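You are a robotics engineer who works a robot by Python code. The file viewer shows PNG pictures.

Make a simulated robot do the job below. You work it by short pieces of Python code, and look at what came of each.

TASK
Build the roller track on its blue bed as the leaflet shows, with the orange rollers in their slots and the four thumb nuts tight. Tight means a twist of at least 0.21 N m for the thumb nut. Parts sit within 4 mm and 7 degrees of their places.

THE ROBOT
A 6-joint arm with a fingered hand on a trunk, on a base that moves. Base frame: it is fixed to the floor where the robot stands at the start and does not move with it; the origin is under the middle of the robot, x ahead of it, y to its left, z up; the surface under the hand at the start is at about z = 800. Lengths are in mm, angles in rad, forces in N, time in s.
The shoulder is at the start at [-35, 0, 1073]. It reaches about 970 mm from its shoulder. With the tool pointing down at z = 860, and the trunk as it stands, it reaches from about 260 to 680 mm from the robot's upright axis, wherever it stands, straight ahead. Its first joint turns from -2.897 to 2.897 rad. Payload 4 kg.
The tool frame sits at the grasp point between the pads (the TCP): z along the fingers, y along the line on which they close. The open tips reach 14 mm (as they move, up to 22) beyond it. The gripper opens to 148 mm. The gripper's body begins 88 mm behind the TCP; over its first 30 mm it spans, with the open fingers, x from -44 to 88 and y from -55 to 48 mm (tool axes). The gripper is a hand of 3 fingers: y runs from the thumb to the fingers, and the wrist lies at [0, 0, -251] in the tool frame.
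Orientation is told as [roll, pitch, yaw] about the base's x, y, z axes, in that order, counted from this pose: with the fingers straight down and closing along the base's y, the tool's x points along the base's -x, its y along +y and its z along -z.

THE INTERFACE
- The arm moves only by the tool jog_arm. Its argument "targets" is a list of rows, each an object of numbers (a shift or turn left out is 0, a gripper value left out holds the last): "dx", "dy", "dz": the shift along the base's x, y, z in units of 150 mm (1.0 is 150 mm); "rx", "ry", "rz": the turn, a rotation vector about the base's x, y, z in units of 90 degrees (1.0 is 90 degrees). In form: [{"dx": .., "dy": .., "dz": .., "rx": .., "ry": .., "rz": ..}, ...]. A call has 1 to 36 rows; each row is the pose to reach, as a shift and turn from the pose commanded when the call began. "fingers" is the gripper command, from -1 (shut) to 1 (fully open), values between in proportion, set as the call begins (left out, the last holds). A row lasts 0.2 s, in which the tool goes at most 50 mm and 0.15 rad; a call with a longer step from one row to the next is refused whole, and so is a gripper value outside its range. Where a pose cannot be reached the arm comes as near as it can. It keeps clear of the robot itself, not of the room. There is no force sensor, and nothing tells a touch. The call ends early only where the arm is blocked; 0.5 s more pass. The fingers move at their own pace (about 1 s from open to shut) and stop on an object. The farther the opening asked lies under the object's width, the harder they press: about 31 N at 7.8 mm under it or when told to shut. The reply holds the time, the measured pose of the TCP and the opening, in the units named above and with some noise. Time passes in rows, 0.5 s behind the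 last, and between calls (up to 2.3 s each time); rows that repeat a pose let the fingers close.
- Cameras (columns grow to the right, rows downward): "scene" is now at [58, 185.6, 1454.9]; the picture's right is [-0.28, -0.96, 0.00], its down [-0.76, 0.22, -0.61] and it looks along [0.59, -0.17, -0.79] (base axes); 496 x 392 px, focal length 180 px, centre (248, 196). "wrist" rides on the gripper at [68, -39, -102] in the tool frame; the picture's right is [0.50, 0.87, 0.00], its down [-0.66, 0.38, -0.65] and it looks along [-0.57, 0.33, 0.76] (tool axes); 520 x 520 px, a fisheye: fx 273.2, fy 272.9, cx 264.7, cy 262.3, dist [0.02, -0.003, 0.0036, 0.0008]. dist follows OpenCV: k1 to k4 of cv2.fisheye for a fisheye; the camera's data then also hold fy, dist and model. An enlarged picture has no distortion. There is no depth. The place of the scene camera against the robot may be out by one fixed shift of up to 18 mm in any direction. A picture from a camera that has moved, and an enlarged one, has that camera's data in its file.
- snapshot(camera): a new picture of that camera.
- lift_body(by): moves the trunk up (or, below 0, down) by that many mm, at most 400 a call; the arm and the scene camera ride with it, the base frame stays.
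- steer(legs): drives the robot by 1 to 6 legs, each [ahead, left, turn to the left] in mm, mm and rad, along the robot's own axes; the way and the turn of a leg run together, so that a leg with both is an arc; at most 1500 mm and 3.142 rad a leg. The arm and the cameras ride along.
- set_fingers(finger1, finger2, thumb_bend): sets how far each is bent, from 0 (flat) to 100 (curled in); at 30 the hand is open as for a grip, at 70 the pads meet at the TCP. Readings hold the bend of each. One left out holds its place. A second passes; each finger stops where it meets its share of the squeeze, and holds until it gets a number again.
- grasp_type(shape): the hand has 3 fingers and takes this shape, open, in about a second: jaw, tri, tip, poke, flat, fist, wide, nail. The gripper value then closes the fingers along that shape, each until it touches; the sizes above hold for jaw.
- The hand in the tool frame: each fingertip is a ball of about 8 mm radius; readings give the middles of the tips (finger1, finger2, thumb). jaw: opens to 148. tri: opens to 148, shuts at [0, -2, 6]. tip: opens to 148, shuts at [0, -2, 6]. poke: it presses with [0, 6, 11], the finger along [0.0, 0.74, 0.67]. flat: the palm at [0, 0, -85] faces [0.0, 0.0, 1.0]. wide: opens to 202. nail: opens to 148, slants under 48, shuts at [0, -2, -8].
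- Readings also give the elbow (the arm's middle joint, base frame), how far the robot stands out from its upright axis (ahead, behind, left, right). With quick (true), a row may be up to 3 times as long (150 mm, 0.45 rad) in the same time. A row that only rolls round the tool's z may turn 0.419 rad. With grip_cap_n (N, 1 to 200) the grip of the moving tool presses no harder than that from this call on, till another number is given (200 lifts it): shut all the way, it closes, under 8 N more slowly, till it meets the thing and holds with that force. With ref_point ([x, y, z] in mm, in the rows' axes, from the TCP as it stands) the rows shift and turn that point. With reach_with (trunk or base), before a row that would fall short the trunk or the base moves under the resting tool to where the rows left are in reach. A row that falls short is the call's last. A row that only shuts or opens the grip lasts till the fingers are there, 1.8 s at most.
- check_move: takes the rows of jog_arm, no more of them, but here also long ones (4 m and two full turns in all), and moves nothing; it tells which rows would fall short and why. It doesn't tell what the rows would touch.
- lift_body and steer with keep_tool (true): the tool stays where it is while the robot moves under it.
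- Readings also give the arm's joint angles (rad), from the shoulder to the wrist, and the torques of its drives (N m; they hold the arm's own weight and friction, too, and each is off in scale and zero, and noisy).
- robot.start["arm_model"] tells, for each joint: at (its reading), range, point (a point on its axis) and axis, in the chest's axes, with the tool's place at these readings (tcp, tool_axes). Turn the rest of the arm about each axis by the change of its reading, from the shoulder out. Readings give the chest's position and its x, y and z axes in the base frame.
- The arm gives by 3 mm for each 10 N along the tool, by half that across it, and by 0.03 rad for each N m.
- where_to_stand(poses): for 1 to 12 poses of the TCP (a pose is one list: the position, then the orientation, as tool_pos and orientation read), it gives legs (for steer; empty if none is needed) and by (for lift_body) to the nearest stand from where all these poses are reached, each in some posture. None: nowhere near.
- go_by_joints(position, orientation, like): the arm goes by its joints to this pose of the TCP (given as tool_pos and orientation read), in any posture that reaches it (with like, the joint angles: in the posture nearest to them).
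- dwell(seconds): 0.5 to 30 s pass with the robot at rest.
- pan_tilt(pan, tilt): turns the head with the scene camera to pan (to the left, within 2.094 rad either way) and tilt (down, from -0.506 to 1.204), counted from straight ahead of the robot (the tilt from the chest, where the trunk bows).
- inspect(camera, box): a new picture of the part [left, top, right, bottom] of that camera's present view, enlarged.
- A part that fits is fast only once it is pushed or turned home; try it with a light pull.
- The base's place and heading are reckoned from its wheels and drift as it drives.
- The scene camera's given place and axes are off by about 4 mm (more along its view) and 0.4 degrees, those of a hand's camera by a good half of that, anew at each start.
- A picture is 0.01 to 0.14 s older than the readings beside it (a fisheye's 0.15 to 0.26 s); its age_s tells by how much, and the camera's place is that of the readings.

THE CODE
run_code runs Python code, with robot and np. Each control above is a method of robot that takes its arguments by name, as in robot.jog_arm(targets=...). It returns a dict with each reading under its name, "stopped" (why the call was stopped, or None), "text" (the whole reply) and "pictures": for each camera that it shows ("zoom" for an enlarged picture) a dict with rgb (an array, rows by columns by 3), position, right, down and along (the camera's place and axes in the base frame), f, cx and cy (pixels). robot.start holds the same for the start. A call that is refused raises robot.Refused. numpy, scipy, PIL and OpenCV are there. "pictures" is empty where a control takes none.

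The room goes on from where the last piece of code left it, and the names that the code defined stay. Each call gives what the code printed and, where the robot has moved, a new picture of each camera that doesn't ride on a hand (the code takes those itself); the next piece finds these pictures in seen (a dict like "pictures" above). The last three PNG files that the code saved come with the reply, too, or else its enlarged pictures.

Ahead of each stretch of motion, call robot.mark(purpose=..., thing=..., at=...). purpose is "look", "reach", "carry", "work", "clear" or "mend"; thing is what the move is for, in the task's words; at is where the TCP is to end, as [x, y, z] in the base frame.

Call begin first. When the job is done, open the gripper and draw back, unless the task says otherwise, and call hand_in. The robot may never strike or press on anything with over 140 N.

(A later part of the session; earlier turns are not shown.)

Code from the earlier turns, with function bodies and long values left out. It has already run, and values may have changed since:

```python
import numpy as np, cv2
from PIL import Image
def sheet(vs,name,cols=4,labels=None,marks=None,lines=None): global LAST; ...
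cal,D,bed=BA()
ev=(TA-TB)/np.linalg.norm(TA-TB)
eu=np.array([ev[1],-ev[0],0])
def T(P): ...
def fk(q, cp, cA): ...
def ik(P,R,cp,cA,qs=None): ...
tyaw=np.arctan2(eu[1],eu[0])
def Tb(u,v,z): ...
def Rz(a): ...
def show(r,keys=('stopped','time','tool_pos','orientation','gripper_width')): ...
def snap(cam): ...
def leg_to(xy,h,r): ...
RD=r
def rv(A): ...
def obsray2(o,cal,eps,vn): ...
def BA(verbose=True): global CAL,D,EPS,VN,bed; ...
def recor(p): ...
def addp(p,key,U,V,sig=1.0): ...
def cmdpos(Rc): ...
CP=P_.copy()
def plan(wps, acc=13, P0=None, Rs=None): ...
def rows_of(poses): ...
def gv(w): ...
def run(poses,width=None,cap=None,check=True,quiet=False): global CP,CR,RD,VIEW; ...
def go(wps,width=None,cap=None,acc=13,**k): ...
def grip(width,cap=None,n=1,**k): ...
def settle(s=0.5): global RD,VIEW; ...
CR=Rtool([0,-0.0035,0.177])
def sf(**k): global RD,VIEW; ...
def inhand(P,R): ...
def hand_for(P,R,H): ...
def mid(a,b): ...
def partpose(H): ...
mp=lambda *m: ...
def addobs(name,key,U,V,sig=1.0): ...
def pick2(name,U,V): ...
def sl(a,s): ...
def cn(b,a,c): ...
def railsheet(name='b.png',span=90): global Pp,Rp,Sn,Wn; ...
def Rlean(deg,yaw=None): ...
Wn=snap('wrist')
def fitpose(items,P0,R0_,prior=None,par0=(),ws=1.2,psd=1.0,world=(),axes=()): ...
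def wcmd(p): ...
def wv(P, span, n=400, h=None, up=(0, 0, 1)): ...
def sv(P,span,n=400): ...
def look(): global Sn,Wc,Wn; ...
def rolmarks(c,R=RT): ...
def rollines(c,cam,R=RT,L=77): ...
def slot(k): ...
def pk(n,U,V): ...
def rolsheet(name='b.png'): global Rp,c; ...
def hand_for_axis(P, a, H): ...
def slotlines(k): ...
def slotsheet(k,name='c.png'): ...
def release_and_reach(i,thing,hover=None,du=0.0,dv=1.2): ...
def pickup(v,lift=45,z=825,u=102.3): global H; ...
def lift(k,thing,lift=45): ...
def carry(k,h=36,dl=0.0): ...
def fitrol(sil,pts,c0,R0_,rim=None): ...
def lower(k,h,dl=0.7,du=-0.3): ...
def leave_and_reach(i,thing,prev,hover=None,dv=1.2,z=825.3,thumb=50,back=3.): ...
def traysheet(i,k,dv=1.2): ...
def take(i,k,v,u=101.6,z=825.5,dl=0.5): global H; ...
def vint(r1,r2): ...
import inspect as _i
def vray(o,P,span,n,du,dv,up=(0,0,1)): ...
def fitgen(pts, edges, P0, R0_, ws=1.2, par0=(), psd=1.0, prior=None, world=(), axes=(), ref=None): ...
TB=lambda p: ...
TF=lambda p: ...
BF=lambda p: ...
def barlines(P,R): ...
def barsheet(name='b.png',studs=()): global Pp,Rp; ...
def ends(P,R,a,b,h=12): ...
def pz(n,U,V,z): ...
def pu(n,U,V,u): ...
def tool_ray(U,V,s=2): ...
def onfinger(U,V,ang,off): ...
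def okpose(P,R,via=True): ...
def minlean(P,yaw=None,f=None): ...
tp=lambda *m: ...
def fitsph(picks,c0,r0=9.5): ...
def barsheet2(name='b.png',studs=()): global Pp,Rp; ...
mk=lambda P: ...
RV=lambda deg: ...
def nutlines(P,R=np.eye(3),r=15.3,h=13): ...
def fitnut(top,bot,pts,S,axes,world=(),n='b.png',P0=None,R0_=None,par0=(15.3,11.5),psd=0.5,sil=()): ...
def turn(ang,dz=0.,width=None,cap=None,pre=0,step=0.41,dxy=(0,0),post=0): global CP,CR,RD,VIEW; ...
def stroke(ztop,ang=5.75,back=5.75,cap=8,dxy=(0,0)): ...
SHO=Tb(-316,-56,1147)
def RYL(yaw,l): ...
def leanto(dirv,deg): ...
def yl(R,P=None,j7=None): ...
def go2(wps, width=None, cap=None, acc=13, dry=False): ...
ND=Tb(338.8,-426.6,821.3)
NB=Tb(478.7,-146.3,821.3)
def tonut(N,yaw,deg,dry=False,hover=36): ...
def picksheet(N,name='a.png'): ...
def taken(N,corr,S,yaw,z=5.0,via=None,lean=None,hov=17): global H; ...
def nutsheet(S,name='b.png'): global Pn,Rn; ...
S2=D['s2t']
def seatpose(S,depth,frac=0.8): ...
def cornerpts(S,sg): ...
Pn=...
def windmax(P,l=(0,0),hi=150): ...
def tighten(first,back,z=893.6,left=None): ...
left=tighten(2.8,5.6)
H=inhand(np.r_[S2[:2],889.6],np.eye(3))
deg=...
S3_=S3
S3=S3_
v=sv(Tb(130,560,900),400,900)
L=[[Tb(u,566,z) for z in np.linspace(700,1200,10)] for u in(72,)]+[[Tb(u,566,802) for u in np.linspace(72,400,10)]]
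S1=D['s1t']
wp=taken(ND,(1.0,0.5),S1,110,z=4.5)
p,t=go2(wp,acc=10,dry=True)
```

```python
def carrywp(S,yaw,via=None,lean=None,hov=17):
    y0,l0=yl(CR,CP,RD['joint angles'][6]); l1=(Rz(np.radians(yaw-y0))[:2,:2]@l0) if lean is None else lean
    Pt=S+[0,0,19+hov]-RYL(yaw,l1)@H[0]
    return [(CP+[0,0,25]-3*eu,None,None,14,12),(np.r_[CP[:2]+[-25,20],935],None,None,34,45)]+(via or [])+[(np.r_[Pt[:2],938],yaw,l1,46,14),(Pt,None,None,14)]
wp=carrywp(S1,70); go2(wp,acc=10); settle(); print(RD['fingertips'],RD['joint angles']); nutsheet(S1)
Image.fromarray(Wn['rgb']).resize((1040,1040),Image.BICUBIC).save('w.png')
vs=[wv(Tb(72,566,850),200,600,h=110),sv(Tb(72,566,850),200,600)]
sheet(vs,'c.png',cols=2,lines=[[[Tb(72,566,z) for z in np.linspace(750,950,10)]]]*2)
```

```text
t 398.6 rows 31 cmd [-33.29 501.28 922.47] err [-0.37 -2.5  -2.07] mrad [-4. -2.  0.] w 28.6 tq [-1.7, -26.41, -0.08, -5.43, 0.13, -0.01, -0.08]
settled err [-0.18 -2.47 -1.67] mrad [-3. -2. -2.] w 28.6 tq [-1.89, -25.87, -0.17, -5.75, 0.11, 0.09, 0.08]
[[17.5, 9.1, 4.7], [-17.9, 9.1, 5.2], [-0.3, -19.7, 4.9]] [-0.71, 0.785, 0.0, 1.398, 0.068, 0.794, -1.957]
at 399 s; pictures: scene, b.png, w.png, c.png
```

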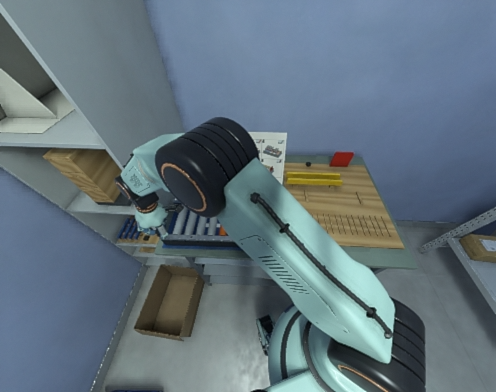

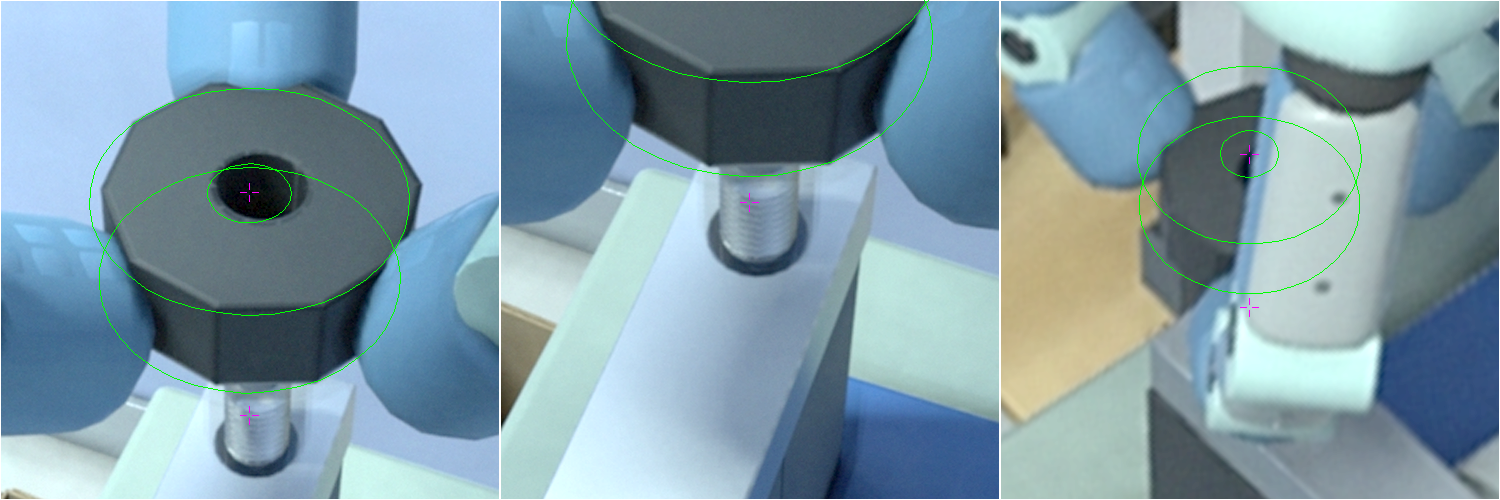

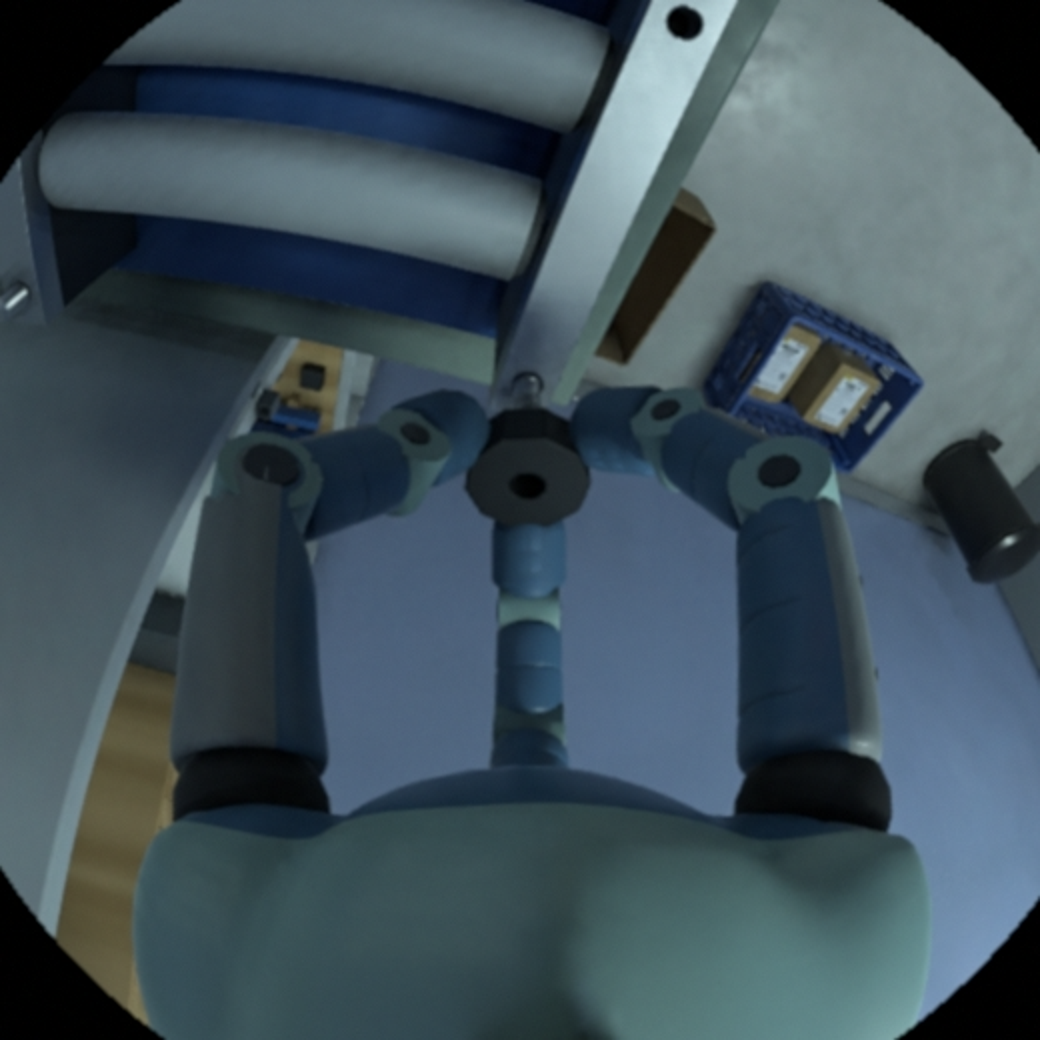

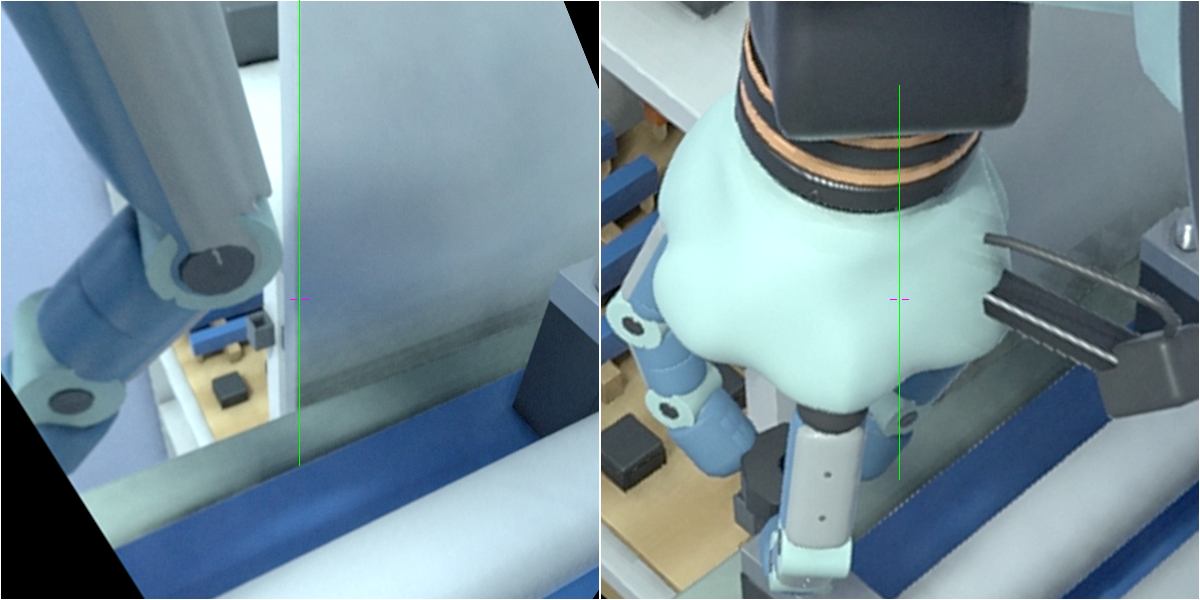

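```python
Pn,Rn=fitnut([(102,190),(132,120),(214,82),(306,82),(383,117),(421,185),(319,305),(217,306)],[(217,383),(318,381)],[(1270,167,(0,0,0)),(261,186,(0,0,0))],S1,[(759,180),(759,215)],world=[(759,235,S1+[0,0,-13.9])],P0=Pn,par0=(15.3,11.4),psd=0.2)
```

```text
pose [-31.92 498.77 918.82] turn mrad [36. 11.  6.] wrist shift [-0.04 -3.51 -1.4 ] [-4.9  0.2  0.3] par [15.39 11.5 ] sd [0.18 0.33 0.49] [15. 14.  9.]
res [0.1, 0.4, 0.2, 0.2, 0.1, 0.2, 0.2, 0.2, 0.2, 0.2, 0.2, 0.2, 0.4, 0.0, 0.0]
bottom - stud (u,v,z) [ 1.18 -2.14 15.35] tilt u,v [ 17. -34.] in hand [ 2.6 -2.1  3.2]
at 399 s; pictures: none, as the robot has not moved
```

```python
H=inhand(Pn,Rn); Pt,Rt_=seatpose(S1,-2.0,0.6); Pt=Pt-0.7*ev
r=go([(Pt,Rt_,6)],acc=5); settle(); print(RD['fingertips']); nutsheet(S1)
```

```text
t 400.1 rows 4 cmd [-34.7  503.18 909.07] err [-0.87 -0.36 -0.37] mrad [ 3. -5. -0.] w 28.7 tq [-2.49, -25.62, -0.01, -5.64, 0.01, -0.05, 0.03]
settled err [-0.9  -0.17 -0.17] mrad [ 3. -5. -0.] w 28.6 tq [-2.23, -26.51, -0.36, -5.58, 0.0, 0.01, -0.06]
[[17.5, 9.1, 4.7], [-17.7, 8.2, 5.7], [0.1, -21.2, 5.5]]
at 401 s; pictures: scene, b.png
```

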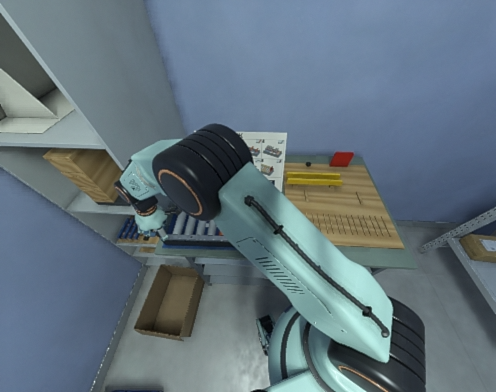

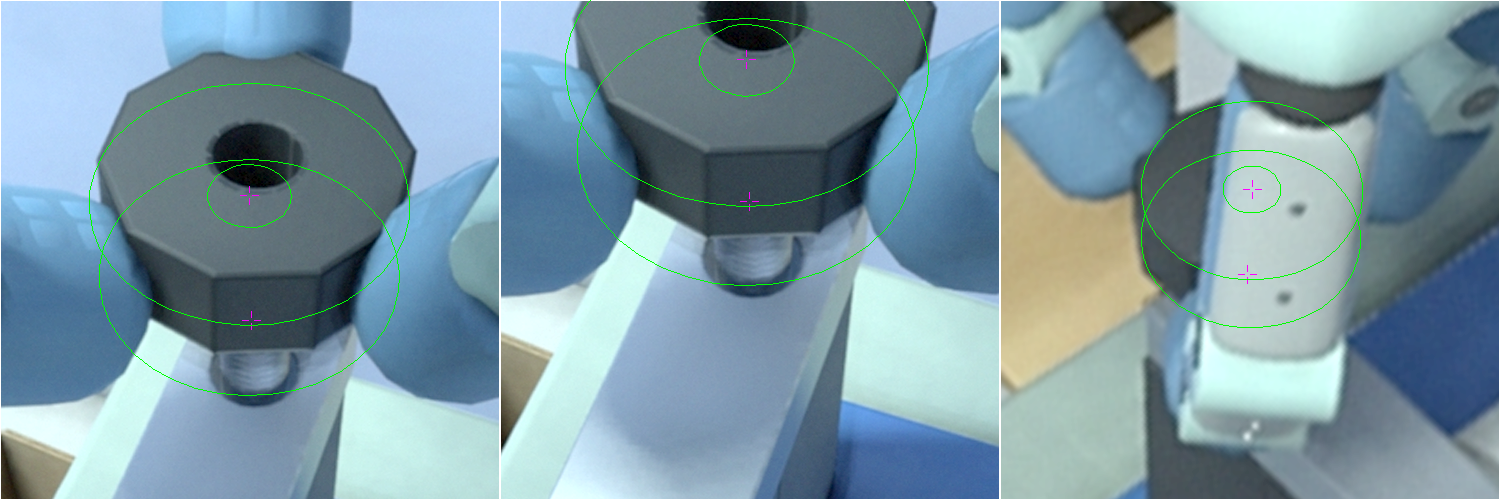

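```python
Pn,Rn=fitnut([(98,160),(128,92),(211,53),(303,53),(380,88),(415,153),(320,274),(216,277)],[(216,351),(318,348)],[(256,155,(0,0,0))],S1,[(753,245)],world=[(753,256,S1+[0,0,-13.9])],P0=Pn+[0,0,1.5],par0=(15.35,11.45),psd=0.05)
```

```text
pose [-33.03 501.71 906.25] turn mrad [7. 5. 9.] wrist shift [ 0.07 -2.04 -1.21] [-2.  -0.2  0.1] par [15.35 11.45] sd [0.3  1.11 1.45] [15. 14.  9.]
res [0.1, 0.4, 0.3, 0.3, 0.0, 0.4, 0.0, 0.2, 0.1, 0.3, 0.4, 0.1, 0.0]
bottom - stud (u,v,z) [0.27 0.27 2.76] tilt u,v [ 6. -6.] in hand [ 1.4 -2.1  2.5]
at 401 s; pictures: none, as the robot has not moved
```

```python
H=inhand(S1+[0,0,19+3.2]-0.2*eu+1.3*ev,Rn); Pt,Rt_=seatpose(S1,2.5,0.0)
r=go([(Pt+[0,0,3.5],None,1.5,0.5),(Pt,None,2.5)],acc=3); settle(); print(RD['fingertips']); nutsheet(S1)
```

```text
t 401.7 rows 4 cmd [-34.38 501.77 903.37] err [-0.23 -1.02  0.73] mrad [ 3. -5. -0.] w 28.2 tq [-2.12, -26.29, -0.05, -6.13, 0.05, 0.1, 0.0]
settled err [-0.33 -1.04  0.83] mrad [ 3. -5. -0.] w 27.9 tq [-2.52, -26.59, -0.42, -5.76, 0.09, 0.17, -0.02]
[[16.9, 8.3, 4.9], [-16.7, 9.5, 5.2], [0.3, -18.8, 4.5]]
at 402 s; pictures: scene, b.png
```

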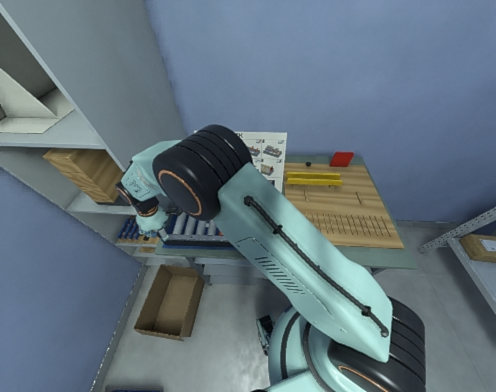

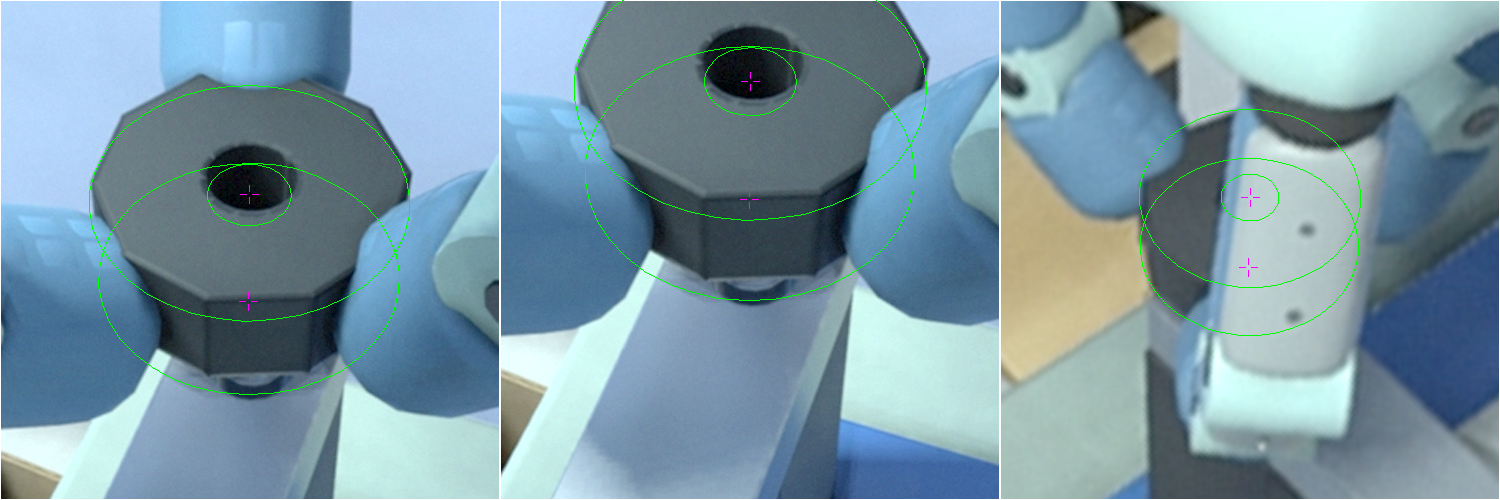

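```python
r=go([(CP+[0,0,-7.3],None,2.5)],acc=3); settle(); print(RD['fingertips']); nutsheet(S1)
```

```text
t 403.2 rows 4 cmd [-34.38 501.77 896.07] err [-0.64  0.22  1.73] mrad [ 3. -5. -0.] w 27.9 tq [-2.01, -24.59, -0.04, -5.18, -0.03, 0.2, 0.08]
settled err [-0.63  0.13  1.73] mrad [ 2. -6. -0.] w 27.9 tq [-1.42, -25.1, -0.45, -5.26, -0.05, 0.3, -0.05]
[[16.9, 8.3, 4.9], [-16.7, 9.5, 5.2], [0.3, -18.8, 4.5]]
at 404 s; pictures: scene, b.png
```

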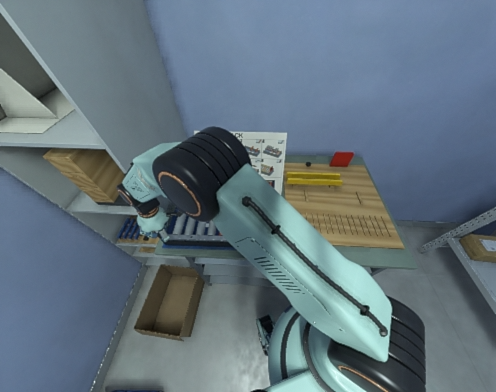

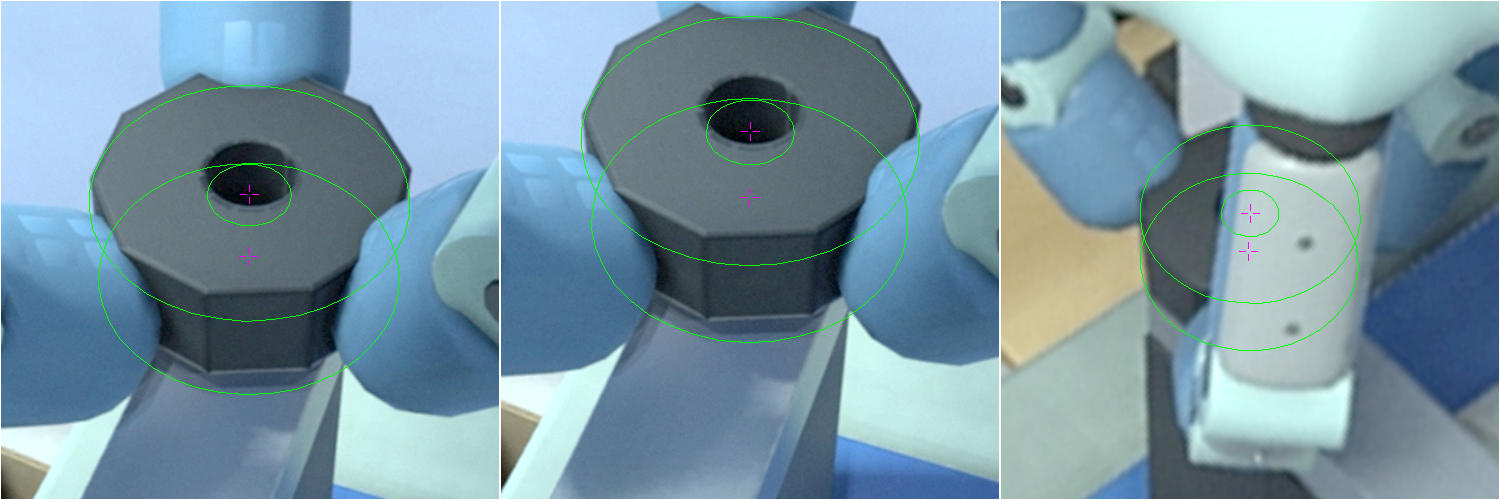

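```python
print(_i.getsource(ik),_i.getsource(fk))
def jointsfor(P,R,q0=None):
    return ik(P,R,np.array(RD['joint angles'] if q0 is None else q0),np.array(RD['chest position']),np.array(RD['chest axes']))
try:
    print(jointsfor(CP,CR)); print(jointsfor(S1+[0,0,15],RV(110)))
except Exception as e: print(e)
```

```text
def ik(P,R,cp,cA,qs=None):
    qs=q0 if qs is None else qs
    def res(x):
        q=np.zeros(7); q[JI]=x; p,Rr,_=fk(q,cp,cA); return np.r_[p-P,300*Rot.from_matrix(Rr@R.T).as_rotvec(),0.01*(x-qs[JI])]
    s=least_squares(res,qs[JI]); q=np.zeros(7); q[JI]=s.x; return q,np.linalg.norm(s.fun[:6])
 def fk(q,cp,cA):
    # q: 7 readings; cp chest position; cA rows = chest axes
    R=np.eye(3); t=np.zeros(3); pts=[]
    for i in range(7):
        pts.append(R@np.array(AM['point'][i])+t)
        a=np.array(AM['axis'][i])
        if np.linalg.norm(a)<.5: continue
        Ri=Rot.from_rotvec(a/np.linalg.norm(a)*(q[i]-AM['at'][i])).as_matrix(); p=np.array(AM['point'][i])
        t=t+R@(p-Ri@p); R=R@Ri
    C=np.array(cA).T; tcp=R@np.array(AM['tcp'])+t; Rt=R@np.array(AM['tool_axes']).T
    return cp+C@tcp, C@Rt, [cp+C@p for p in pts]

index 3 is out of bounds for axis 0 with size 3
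at 404 s; pictures: none, as the robot has not moved
```

```python
def jointsfor(P,R,q0=None):
    return ik(P,R,np.array(RD['chest position']),np.array(RD['chest axes']),np.array(RD['joint angles'] if q0 is None else q0))
print(jointsfor(CP,CR),RD['joint angles'])
Pg=np.r_[S1[:2],899.2]+0.5*ev
q,e=jointsfor(Pg,RV(100)); yw=100+np.degrees(q[6]+2.9); print(q,yw)
robot.mark(purpose='work',thing='thumb nut',at=(S1+[0,0,9]).round().tolist())
p,t=go2([(Pg,yw,(0,0),45)],dry=True,acc=20); print(t[:40]); run([(CP,CR)]+p,width=40); print(RD['joint angles'])
turn(-2.9,-1.8,width=16,cap=10,pre=1); settle(); look()
vs=[wv(Tb(72,566,850),200,600,h=110),sv(CP+[0,0,90],280,600)]
sheet(vs,'c.png',cols=2,lines=[[[Tb(72,566,z) for z in np.linspace(750,950,10)]],[[CP+np.array([100*np.cos(a),100*np.sin(a),115]) for a in np.linspace(0,6.3,50)]]])
```

```text
(array([-0.72,  0.84,  0.  ,  1.37,  0.05,  0.78, -1.93]), np.float64(1.4322002724760647e-08)) [-0.719, 0.833, 0.0, 1.381, 0.044, 0.77, -1.932]
[-0.76  0.88  0.    1.27 -0.09  0.91 -2.33] 132.93873950646596
every row is in reach
fingertips at the 
t 407.2 rows 12 cmd [-33.42 502.05 899.2 ] err [-0.47 -0.17  1.1 ] mrad [ 1.  4. -1.] w 41.4 tq [-1.94, -27.13, -0.12, -5.73, -0.04, 0.08, -0.01]
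[-0.757, 0.881, 0.0, 1.271, -0.091, 0.916, -2.901]
t 409.9 z 897.4 err [-1.5 -0.5 -0.3] mrad [ 2.  1. -1.] w 29.1 J7 0.0 tq [-0.87, -27.03, 0.03, -5.33, -0.39, 0.55, 0.0] lag [-0. -3. -0.] tipz [5.4 5.3 4.4]
settled err [-1.54 -0.45 -0.3 ] mrad [ 2.  1. -1.] w 29.0 tq [-0.4, -26.46, -0.42, -5.13, -0.39, 0.59, 0.03]
at 410 s; pictures: scene, c.png
```

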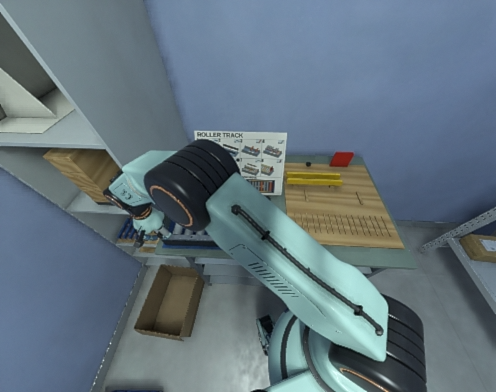

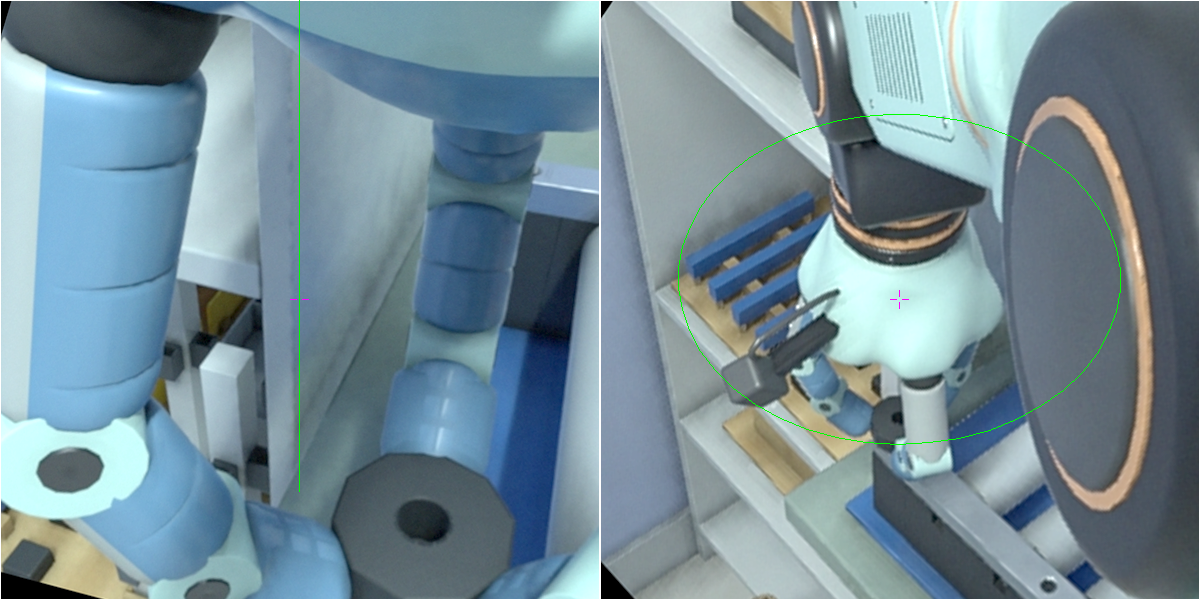

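```python
turn(-2.88,-0.6)
stroke(894.05,ang=5.78,back=5.78); stroke(892.9,ang=5.78,back=5.78); settle()
H=inhand(np.r_[S1[:2],891.75],np.eye(3)); nutsheet(S1)
```

```text
t 412.3 z 896.8 err [ 0.7 -0.1 -0. ] mrad [ 1. -3. -4.] w 29.1 J7 2.885 tq [-4.42, -26.51, 0.21, -5.15, 0.48, 0.38, -0.06] lag [-1.  4.  2.] tipz [5.  5.5 4.9]
t 416.5 z 897.55 err [ 0.  -0.6  0.2] mrad [2. 3. 5.] w 40.3 J7 -2.908 tq [-2.37, -27.01, -0.47, -5.46, -0.01, 0.12, 0.01] lag [ 1. -0. -1.] tipz [6.3 6.4 4.8]
t 421.2 z 896.4 err [-2.  -0.6 -1.1] mrad [-1.  1.  4.] w 28.6 J7 2.875 tq [-2.81, -30.56, -0.03, -6.82, 0.07, -0.02, -0.03] lag [-4.  5. -0.] tipz [6.9 5.9 4.4]
t 425.4 z 896.4 err [-0.4  0.6  0.5] mrad [-0. -4.  2.] w 41.2 J7 -2.899 tq [-2.56, -27.78, -0.23, -5.39, 0.0, 0.11, 0.05] lag [ 2. -0. -1.] tipz [6.  6.1 5.5]
t 429.5 z 895.25 err [-1.4 -0.5 -0.1] mrad [-3.  2. -6.] w 28.8 J7 2.885 tq [-3.54, -28.81, 0.12, -6.96, 0.26, -0.33, 0.07] lag [-1.  0.  0.] tipz [4.7 4.9 5.1]
settled err [-1.54 -0.45 -0.05] mrad [-3.  2. -5.] w 29.3 tq [-3.16, -29.67, -0.07, -7.24, 0.29, -0.44, 0.0]
at 430 s; pictures: scene, b.png
```

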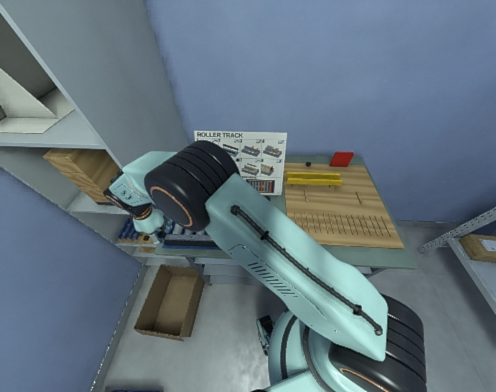

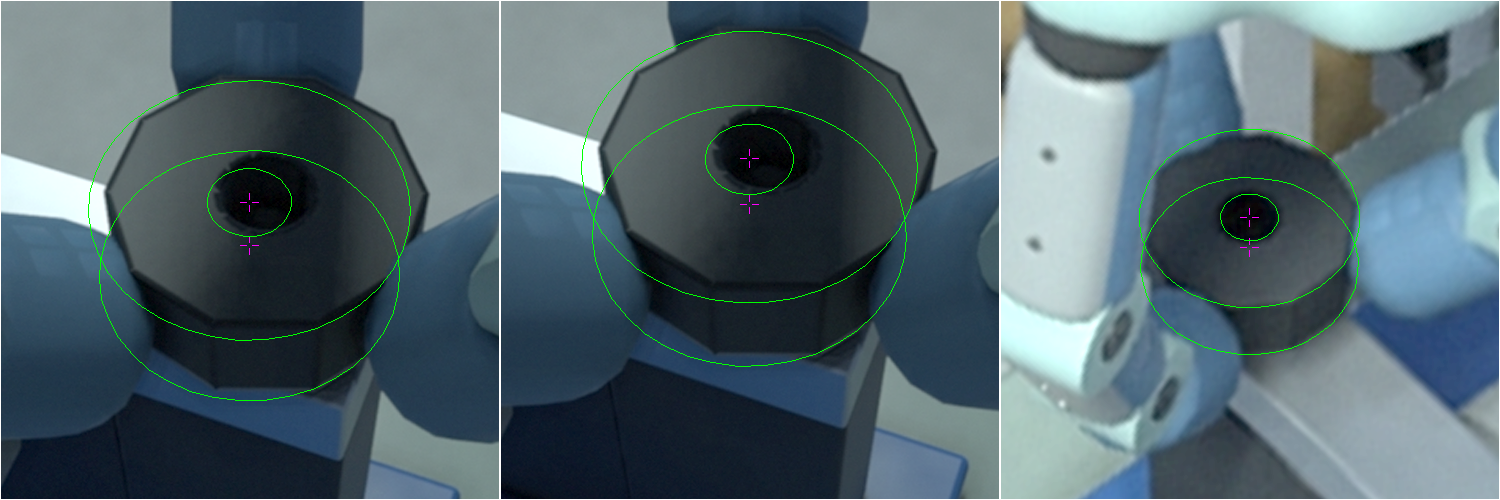

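```python
stroke(891.65,ang=5.78,back=5.78)
left=tighten(3.6,5.3); print(left)
H=inhand(np.r_[S1[:2],889.6],np.eye(3)); nutsheet(S1)
v=sv(Tb(72,700,1100),900,1000); sheet([v],'c.png',cols=1)
```

```text
t 434.3 z 895.15 err [-0.5 -0.9  0.6] mrad [-0. -1. -0.] w 39.3 J7 -2.901 tq [-2.61, -25.96, -0.16, -5.84, 0.01, 0.01, -0.03] lag [0. 3. 1.] tipz [5.8 6.4 6. ]
t 438.2 z 894.0 err [-0.1 -0.2  0.5] mrad [ 4. -0. -4.] w 27.1 J7 2.88 tq [-4.24, -26.51, 0.3, -5.14, 0.36, 0.42, 0.01] lag [-6.  0. -1.] tipz [4.6 6.1 5.7]
t 443.0 z 893.6 err [-0.7 -1.5  1. ] mrad [ 4.  2. -2.] w 40.5 J7 -2.423 tq [-2.7, -26.65, -0.37, -6.18, 0.04, 0.15, 0.04] lag [ 0. -2. -0.] tipz [5.6 6.1 6. ]
t 446.1 z 892.88 err [ 0.5  0.2 -0.9] mrad [0. 2. 2.] w 30.4 J7 1.178 tq [-3.14, -28.47, 0.23, -5.37, 0.25, 0.67, 0.09] lag [-2. -6. -1.] tipz [4.5 5.  3.9]
t 447.2 z 892.82 err [-1.5 -1.9 -0.3] mrad [1. 4. 8.] w 30.5 J7 1.808 tq [-1.11, -31.07, -0.28, -7.7, -0.27, -0.48, 0.32] lag [-13.  -1.  -1.] tipz [4.1 3.7 3.9]
t 448.0 z 892.8 err [-1.9 -1.6 -0.6] mrad [ 2. -1. 10.] w 30.6 J7 1.988 tq [-0.58, -30.12, -0.2, -8.12, -0.05, -0.59, 0.56] lag [-13.  -1.  -1.] tipz [4.1 3.7 3.9]
settled err [-1.78 -1.4  -0.5 ] mrad [-3.  4.  8.] w 30.5 tq [-0.15, -31.02, -0.04, -8.44, -0.25, -0.76, 0.45]
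0.8600000000000001
at 448 s; pictures: scene, b.png, c.png
```

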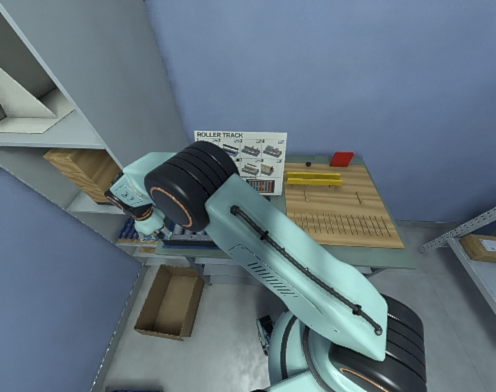

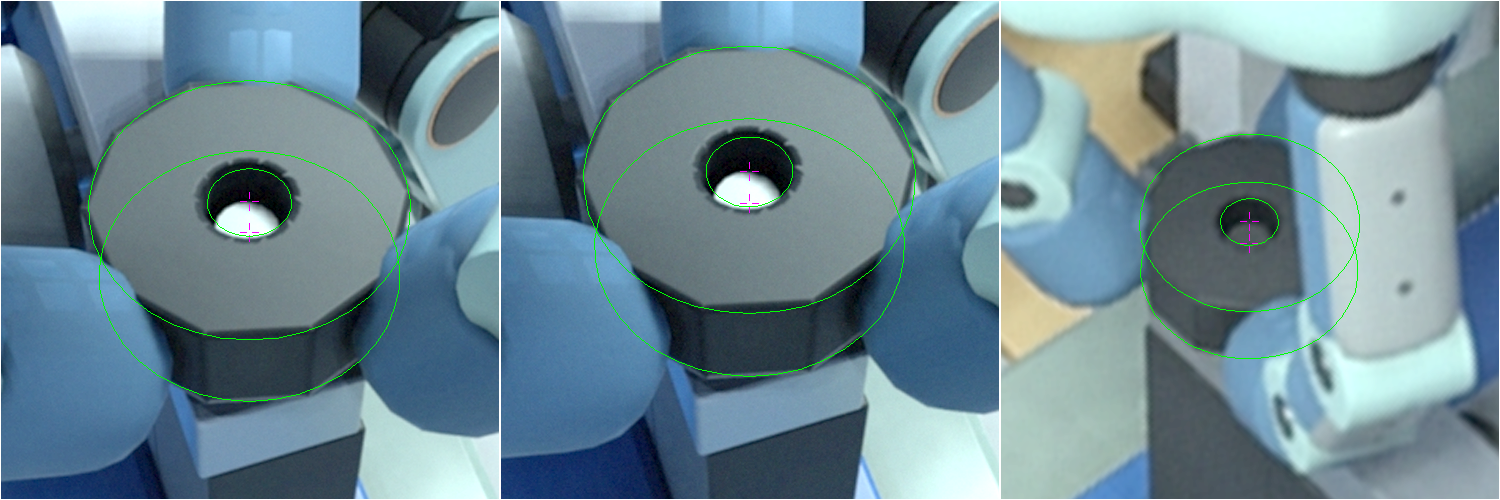

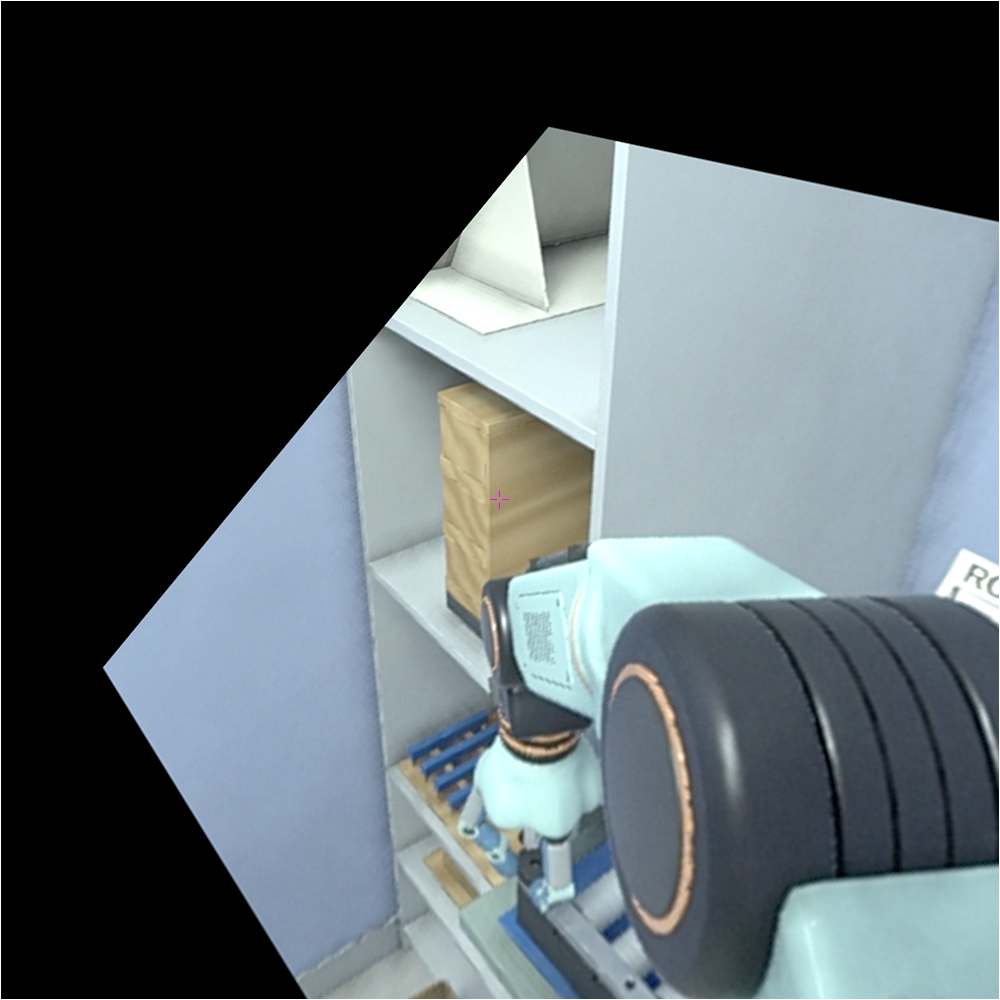

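```python
n='c.png'
a=pz(n,390,321,1200); b=pz(n,596,440,1200); print('shelf edge dir',np.degrees(np.arctan2(*(T(a)-T(b))[[1,0]])))
a=pz(n,372,564,1000); b=pz(n,488,668,1000); print('shelf edge dir',np.degrees(np.arctan2(*(T(a)-T(b))[[1,0]])))
def toB(deg,dry=False):
    l=leanto(SHO-NB,deg)
    return go2([(CP+[0,0,32],None,None,20,14),(Tb(-10,400,935),None,None,40,60),(Tb(170,-130,935),-70,l*0.3,47,110),(np.r_[NB[:2]-35*eu[:2],915],-46,l,47,40),(NB+[0,0,36],None,None,24)],width=40,cap=10,dry=dry)
for deg in(16,17,18,19,20,21):
    p,t=toB(deg,True); l=leanto(SHO-NB,deg); t2=robot.check_move(targets=rows_of(p[3::2]+[(NB+[1.5,0,2],RYL(-46,l))]))['text']; print(deg,len(p),t[:50],'|',t2[:80])
    if t2.startswith('every') and t.startswith('every'): break
robot.mark(purpose='clear',thing='thumb nut',at=(CP+[0,0,30]).round().tolist())
grip(40,10,1)
robot.mark(purpose='reach',thing='thumb nut',at=(NB+[0,0,3]).round().tolist())
toB(deg+0.2); settle(); S3_=S3; S3=S1; picksheet(NB); S3=S3_
Image.fromarray(Wn['rgb']).resize((1040,1040),Image.BICUBIC).save('w.png')
```

```text
shelf edge dir 90.27636337406999
shelf edge dir 92.46066450619233
16 27 would fall short: row 26, 27 (row 26: the arm is s | would fall short: row 12, 13 (row 12: the arm is stretched; short by 8.0 mm and 
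17 27 would fall short: row 27 (row 27: the arm is stret | would fall short: row 13 (row 13: the arm is stretched; short by 37.0 mm and 0.0
18 27 every row is in reach
fingertips at the last pose, | would fall short: row 13 (row 13: the arm is stretched; short by 18.0 mm and 0.0
19 27 every row is in reach
fingertips at the last pose, | every row is in reach
fingertips at the last pose, as now bent (base frame): [[8
t 449.4 rows 1 cmd [-33.42 502.05 892.8 ] err [ 0.47 -0.31  1.5 ] mrad [ 1. -0. -0.] w 37.4 tq [-1.88, -26.77, -0.76, -5.79, -0.03, 0.02, -0.05]
t 455.2 rows 27 cmd [ 478.7 -146.3  857.3] err [-0.61 -0.84  0.3 ] mrad [-2.  1.  1.] w 40.7 tq [1.61, -30.93, -0.17, -6.26, 0.0, -0.2, -0.05]
settled err [-0.5  -0.92  0.1 ] mrad [-2. -0.  1.] w 40.7 tq [1.1, -31.39, -0.12, -6.7, 0.01, -0.26, -0.03]
at 456 s; pictures: scene, a.png, w.png
```

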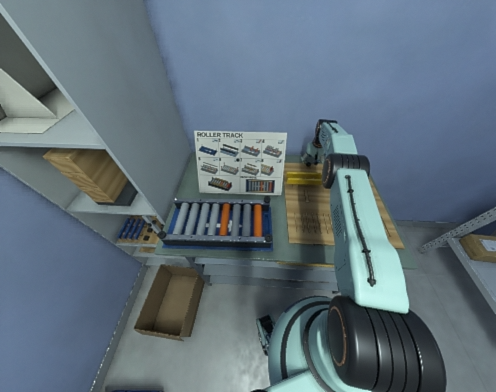

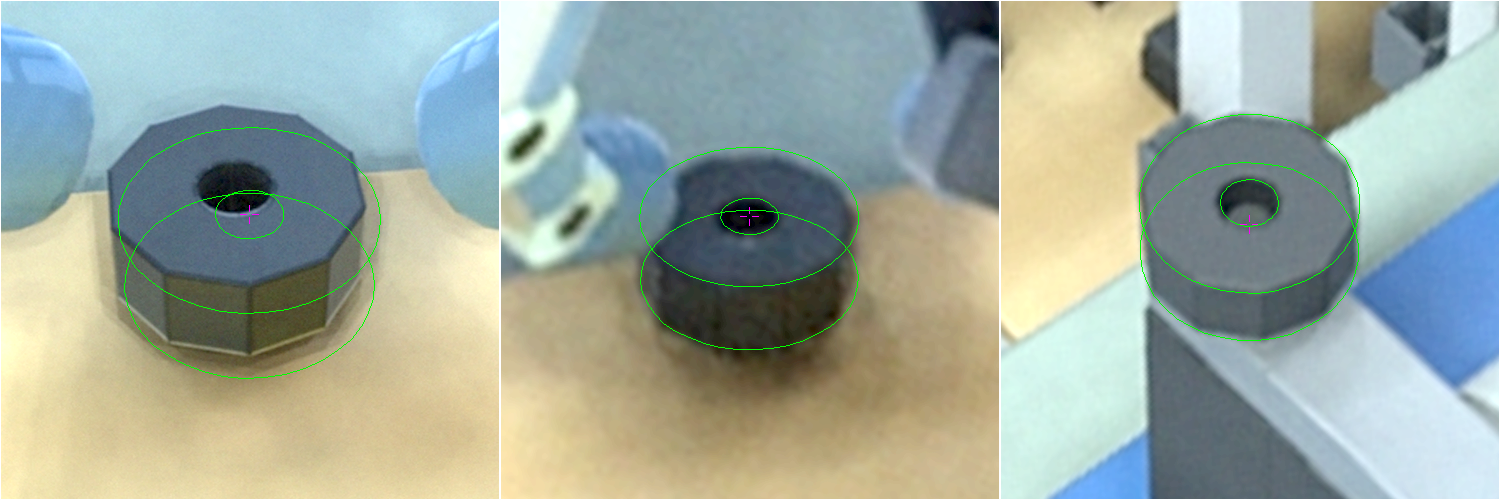

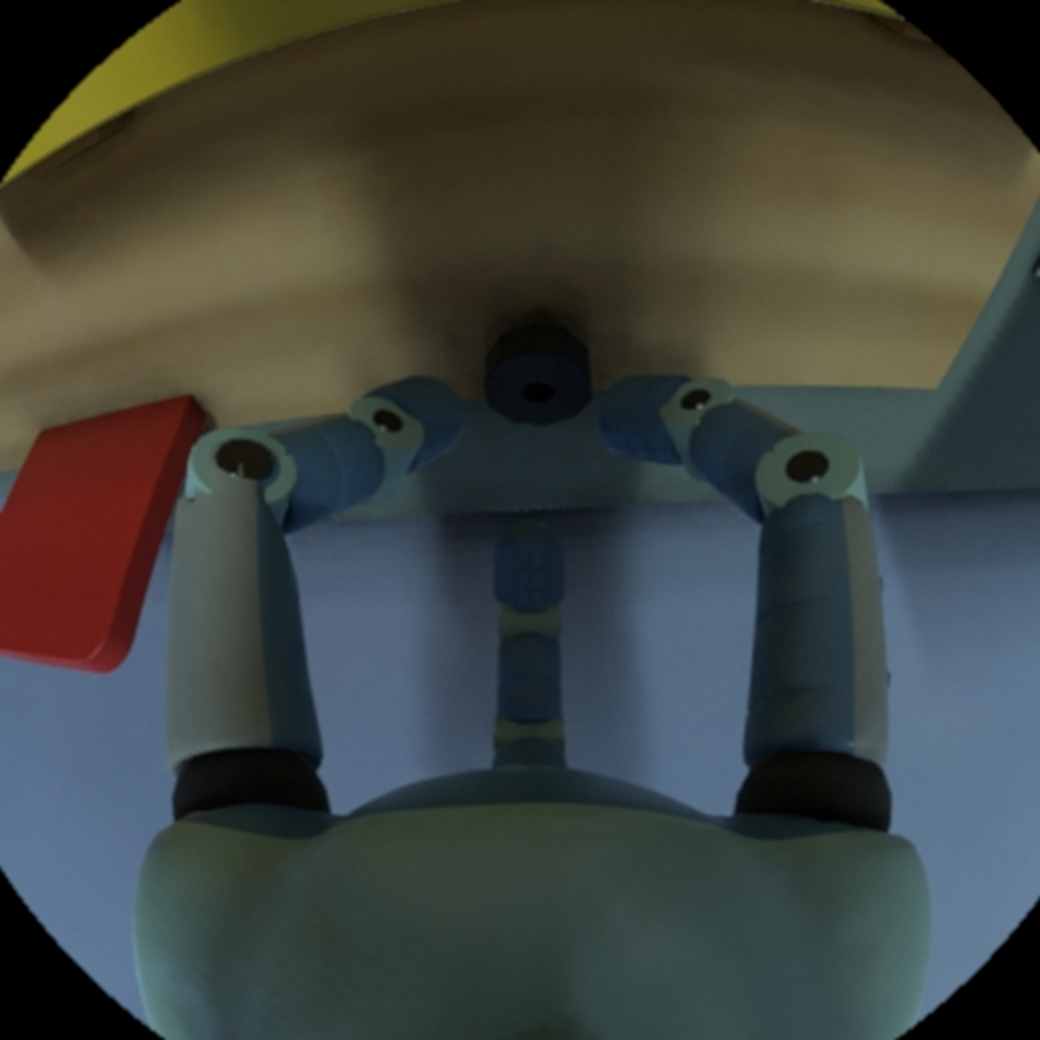

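```python
Pg=Tb(476.9,-145.2,826.6)
go([(Pg+[0,0,14],None,14,5),(Pg,None,7)],acc=8)
r=grip(14,9,2); print(r['fingertips'],r['bend'],r['gripper_width'])
H=inhand(NB+[0,0,0]+1.0*ev,np.eye(3)); S4=D['s4t']
robot.mark(purpose='carry',thing='thumb nut',at=(S4+[0,0,12]).round().tolist())
go([(CP+[0,0,25]-5*eu,None,9)],acc=6); settle(); print(RD['fingertips']); nutsheet(NB)
```

```text
t 457.2 rows 5 cmd [ 476.9 -145.2  826.6] err [-0.66 -0.02  0.  ] mrad [-2. -0.  1.] w 40.7 tq [0.5, -28.91, -0.09, -5.6, 0.08, -0.16, 0.02]
t 458.1 rows 2 cmd [ 476.9 -145.2  826.6] err [ 0.27  1.05 -1.8 ] mrad [-2. -0.  1.] w 27.8 tq [1.32, -28.52, 0.17, -6.07, 0.26, 0.03, -0.04]
[[18.6, 10.0, 5.3], [-17.8, 9.1, 5.5], [-0.4, -19.0, 5.0]] [63.0, 64.0, 62.0] 27.8
t 459.4 rows 5 cmd [ 471.9 -145.2  851.6] err [ 0.33 -1.52 -1.5 ] mrad [-2. -0.  1.] w 28.0 tq [1.12, -31.88, -0.8, -6.93, 0.0, -0.11, 0.05]
settled err [ 0.53 -1.48 -1.1 ] mrad [-2. -0.  1.] w 28.0 tq [1.34, -31.01, -0.24, -6.99, -0.02, -0.24, 0.0]
[[18.6, 10.0, 5.3], [-17.8, 9.1, 5.5], [-0.5, -21.1, 5.4]]
at 460 s; pictures: scene, b.png
```

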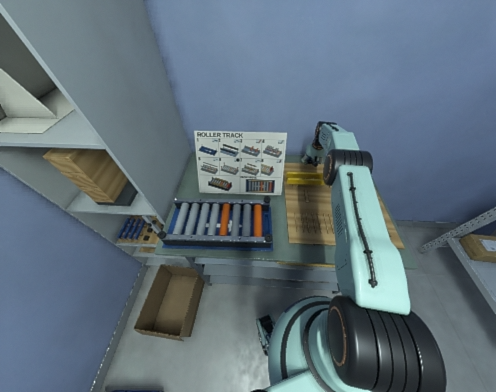

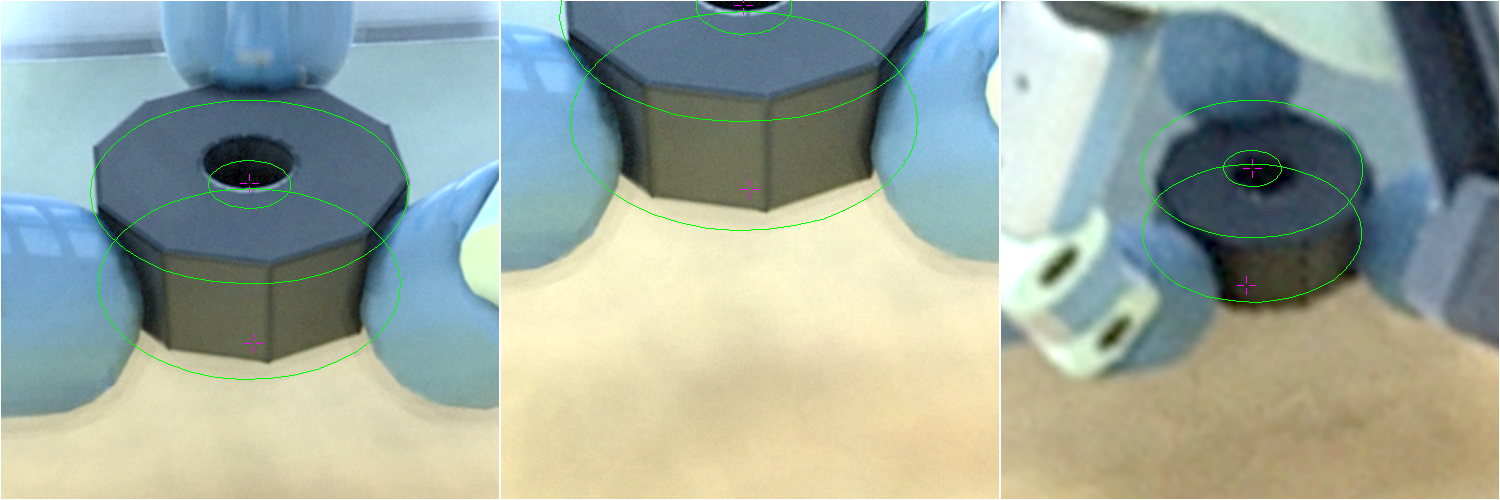

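```python
y0,l0=yl(CR,CP,RD['joint angles'][6]); yaw=45; l1=Rz(np.radians(yaw-y0))[:2,:2]@l0; print(y0,np.degrees(np.arctan2(-l1[0],l1[1])-tyaw))
H=inhand(Pn-1.2*ev-[0,0,1],np.eye(3))
Pt=S4+[0,0,19+17]-RYL(yaw,l1)@H[0]
lm=Rz(np.radians(-10-y0))[:2,:2]@l0
wp=[(Tb(450,-143,915),None,None,25,35),(Tb(190,-100,938),-10,lm,45,120),(np.r_[Pt[:2]-40*ev[:2],938],yaw,l1,45,30),(Pt,None,None,16)]
p,t=go2(wp,acc=10,dry=True); print(len(p),t[:100])
go2(wp,acc=10); settle(); print(RD['fingertips'],RD['joint angles']); nutsheet(S4)
Image.fromarray(Wn['rgb']).resize((1040,1040),Image.BICUBIC).save('w.png')
vs=[sv(CP+[0,0,60],300,700)]
sheet(vs,'c.png',cols=1)
```

```text
-46.00000000000001 -95.48258838632258
27 every row is in reach
fingertips at the last pose, as now bent (base frame): [[612.0, 479.0, 919.0],
t 465.7 rows 27 cmd [145.05 504.78 926.79] err [-0.45 -0.23 -0.89] mrad [-3. -1. -5.] w 27.5 tq [-1.97, -28.69, -0.08, -6.46, 0.22, -0.2, -0.01]
settled err [-0.43 -0.33 -0.59] mrad [-3. -1. -5.] w 27.5 tq [-1.21, -29.08, -0.65, -6.3, 0.18, -0.11, -0.13]
[[18.0, 10.7, 6.2], [-17.9, 10.4, 5.9], [0.1, -19.4, 4.9]] [-0.469, 0.937, 0.0, 1.073, 0.22, 0.778, -1.854]
at 466 s; pictures: scene, b.png, w.png, c.png
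```

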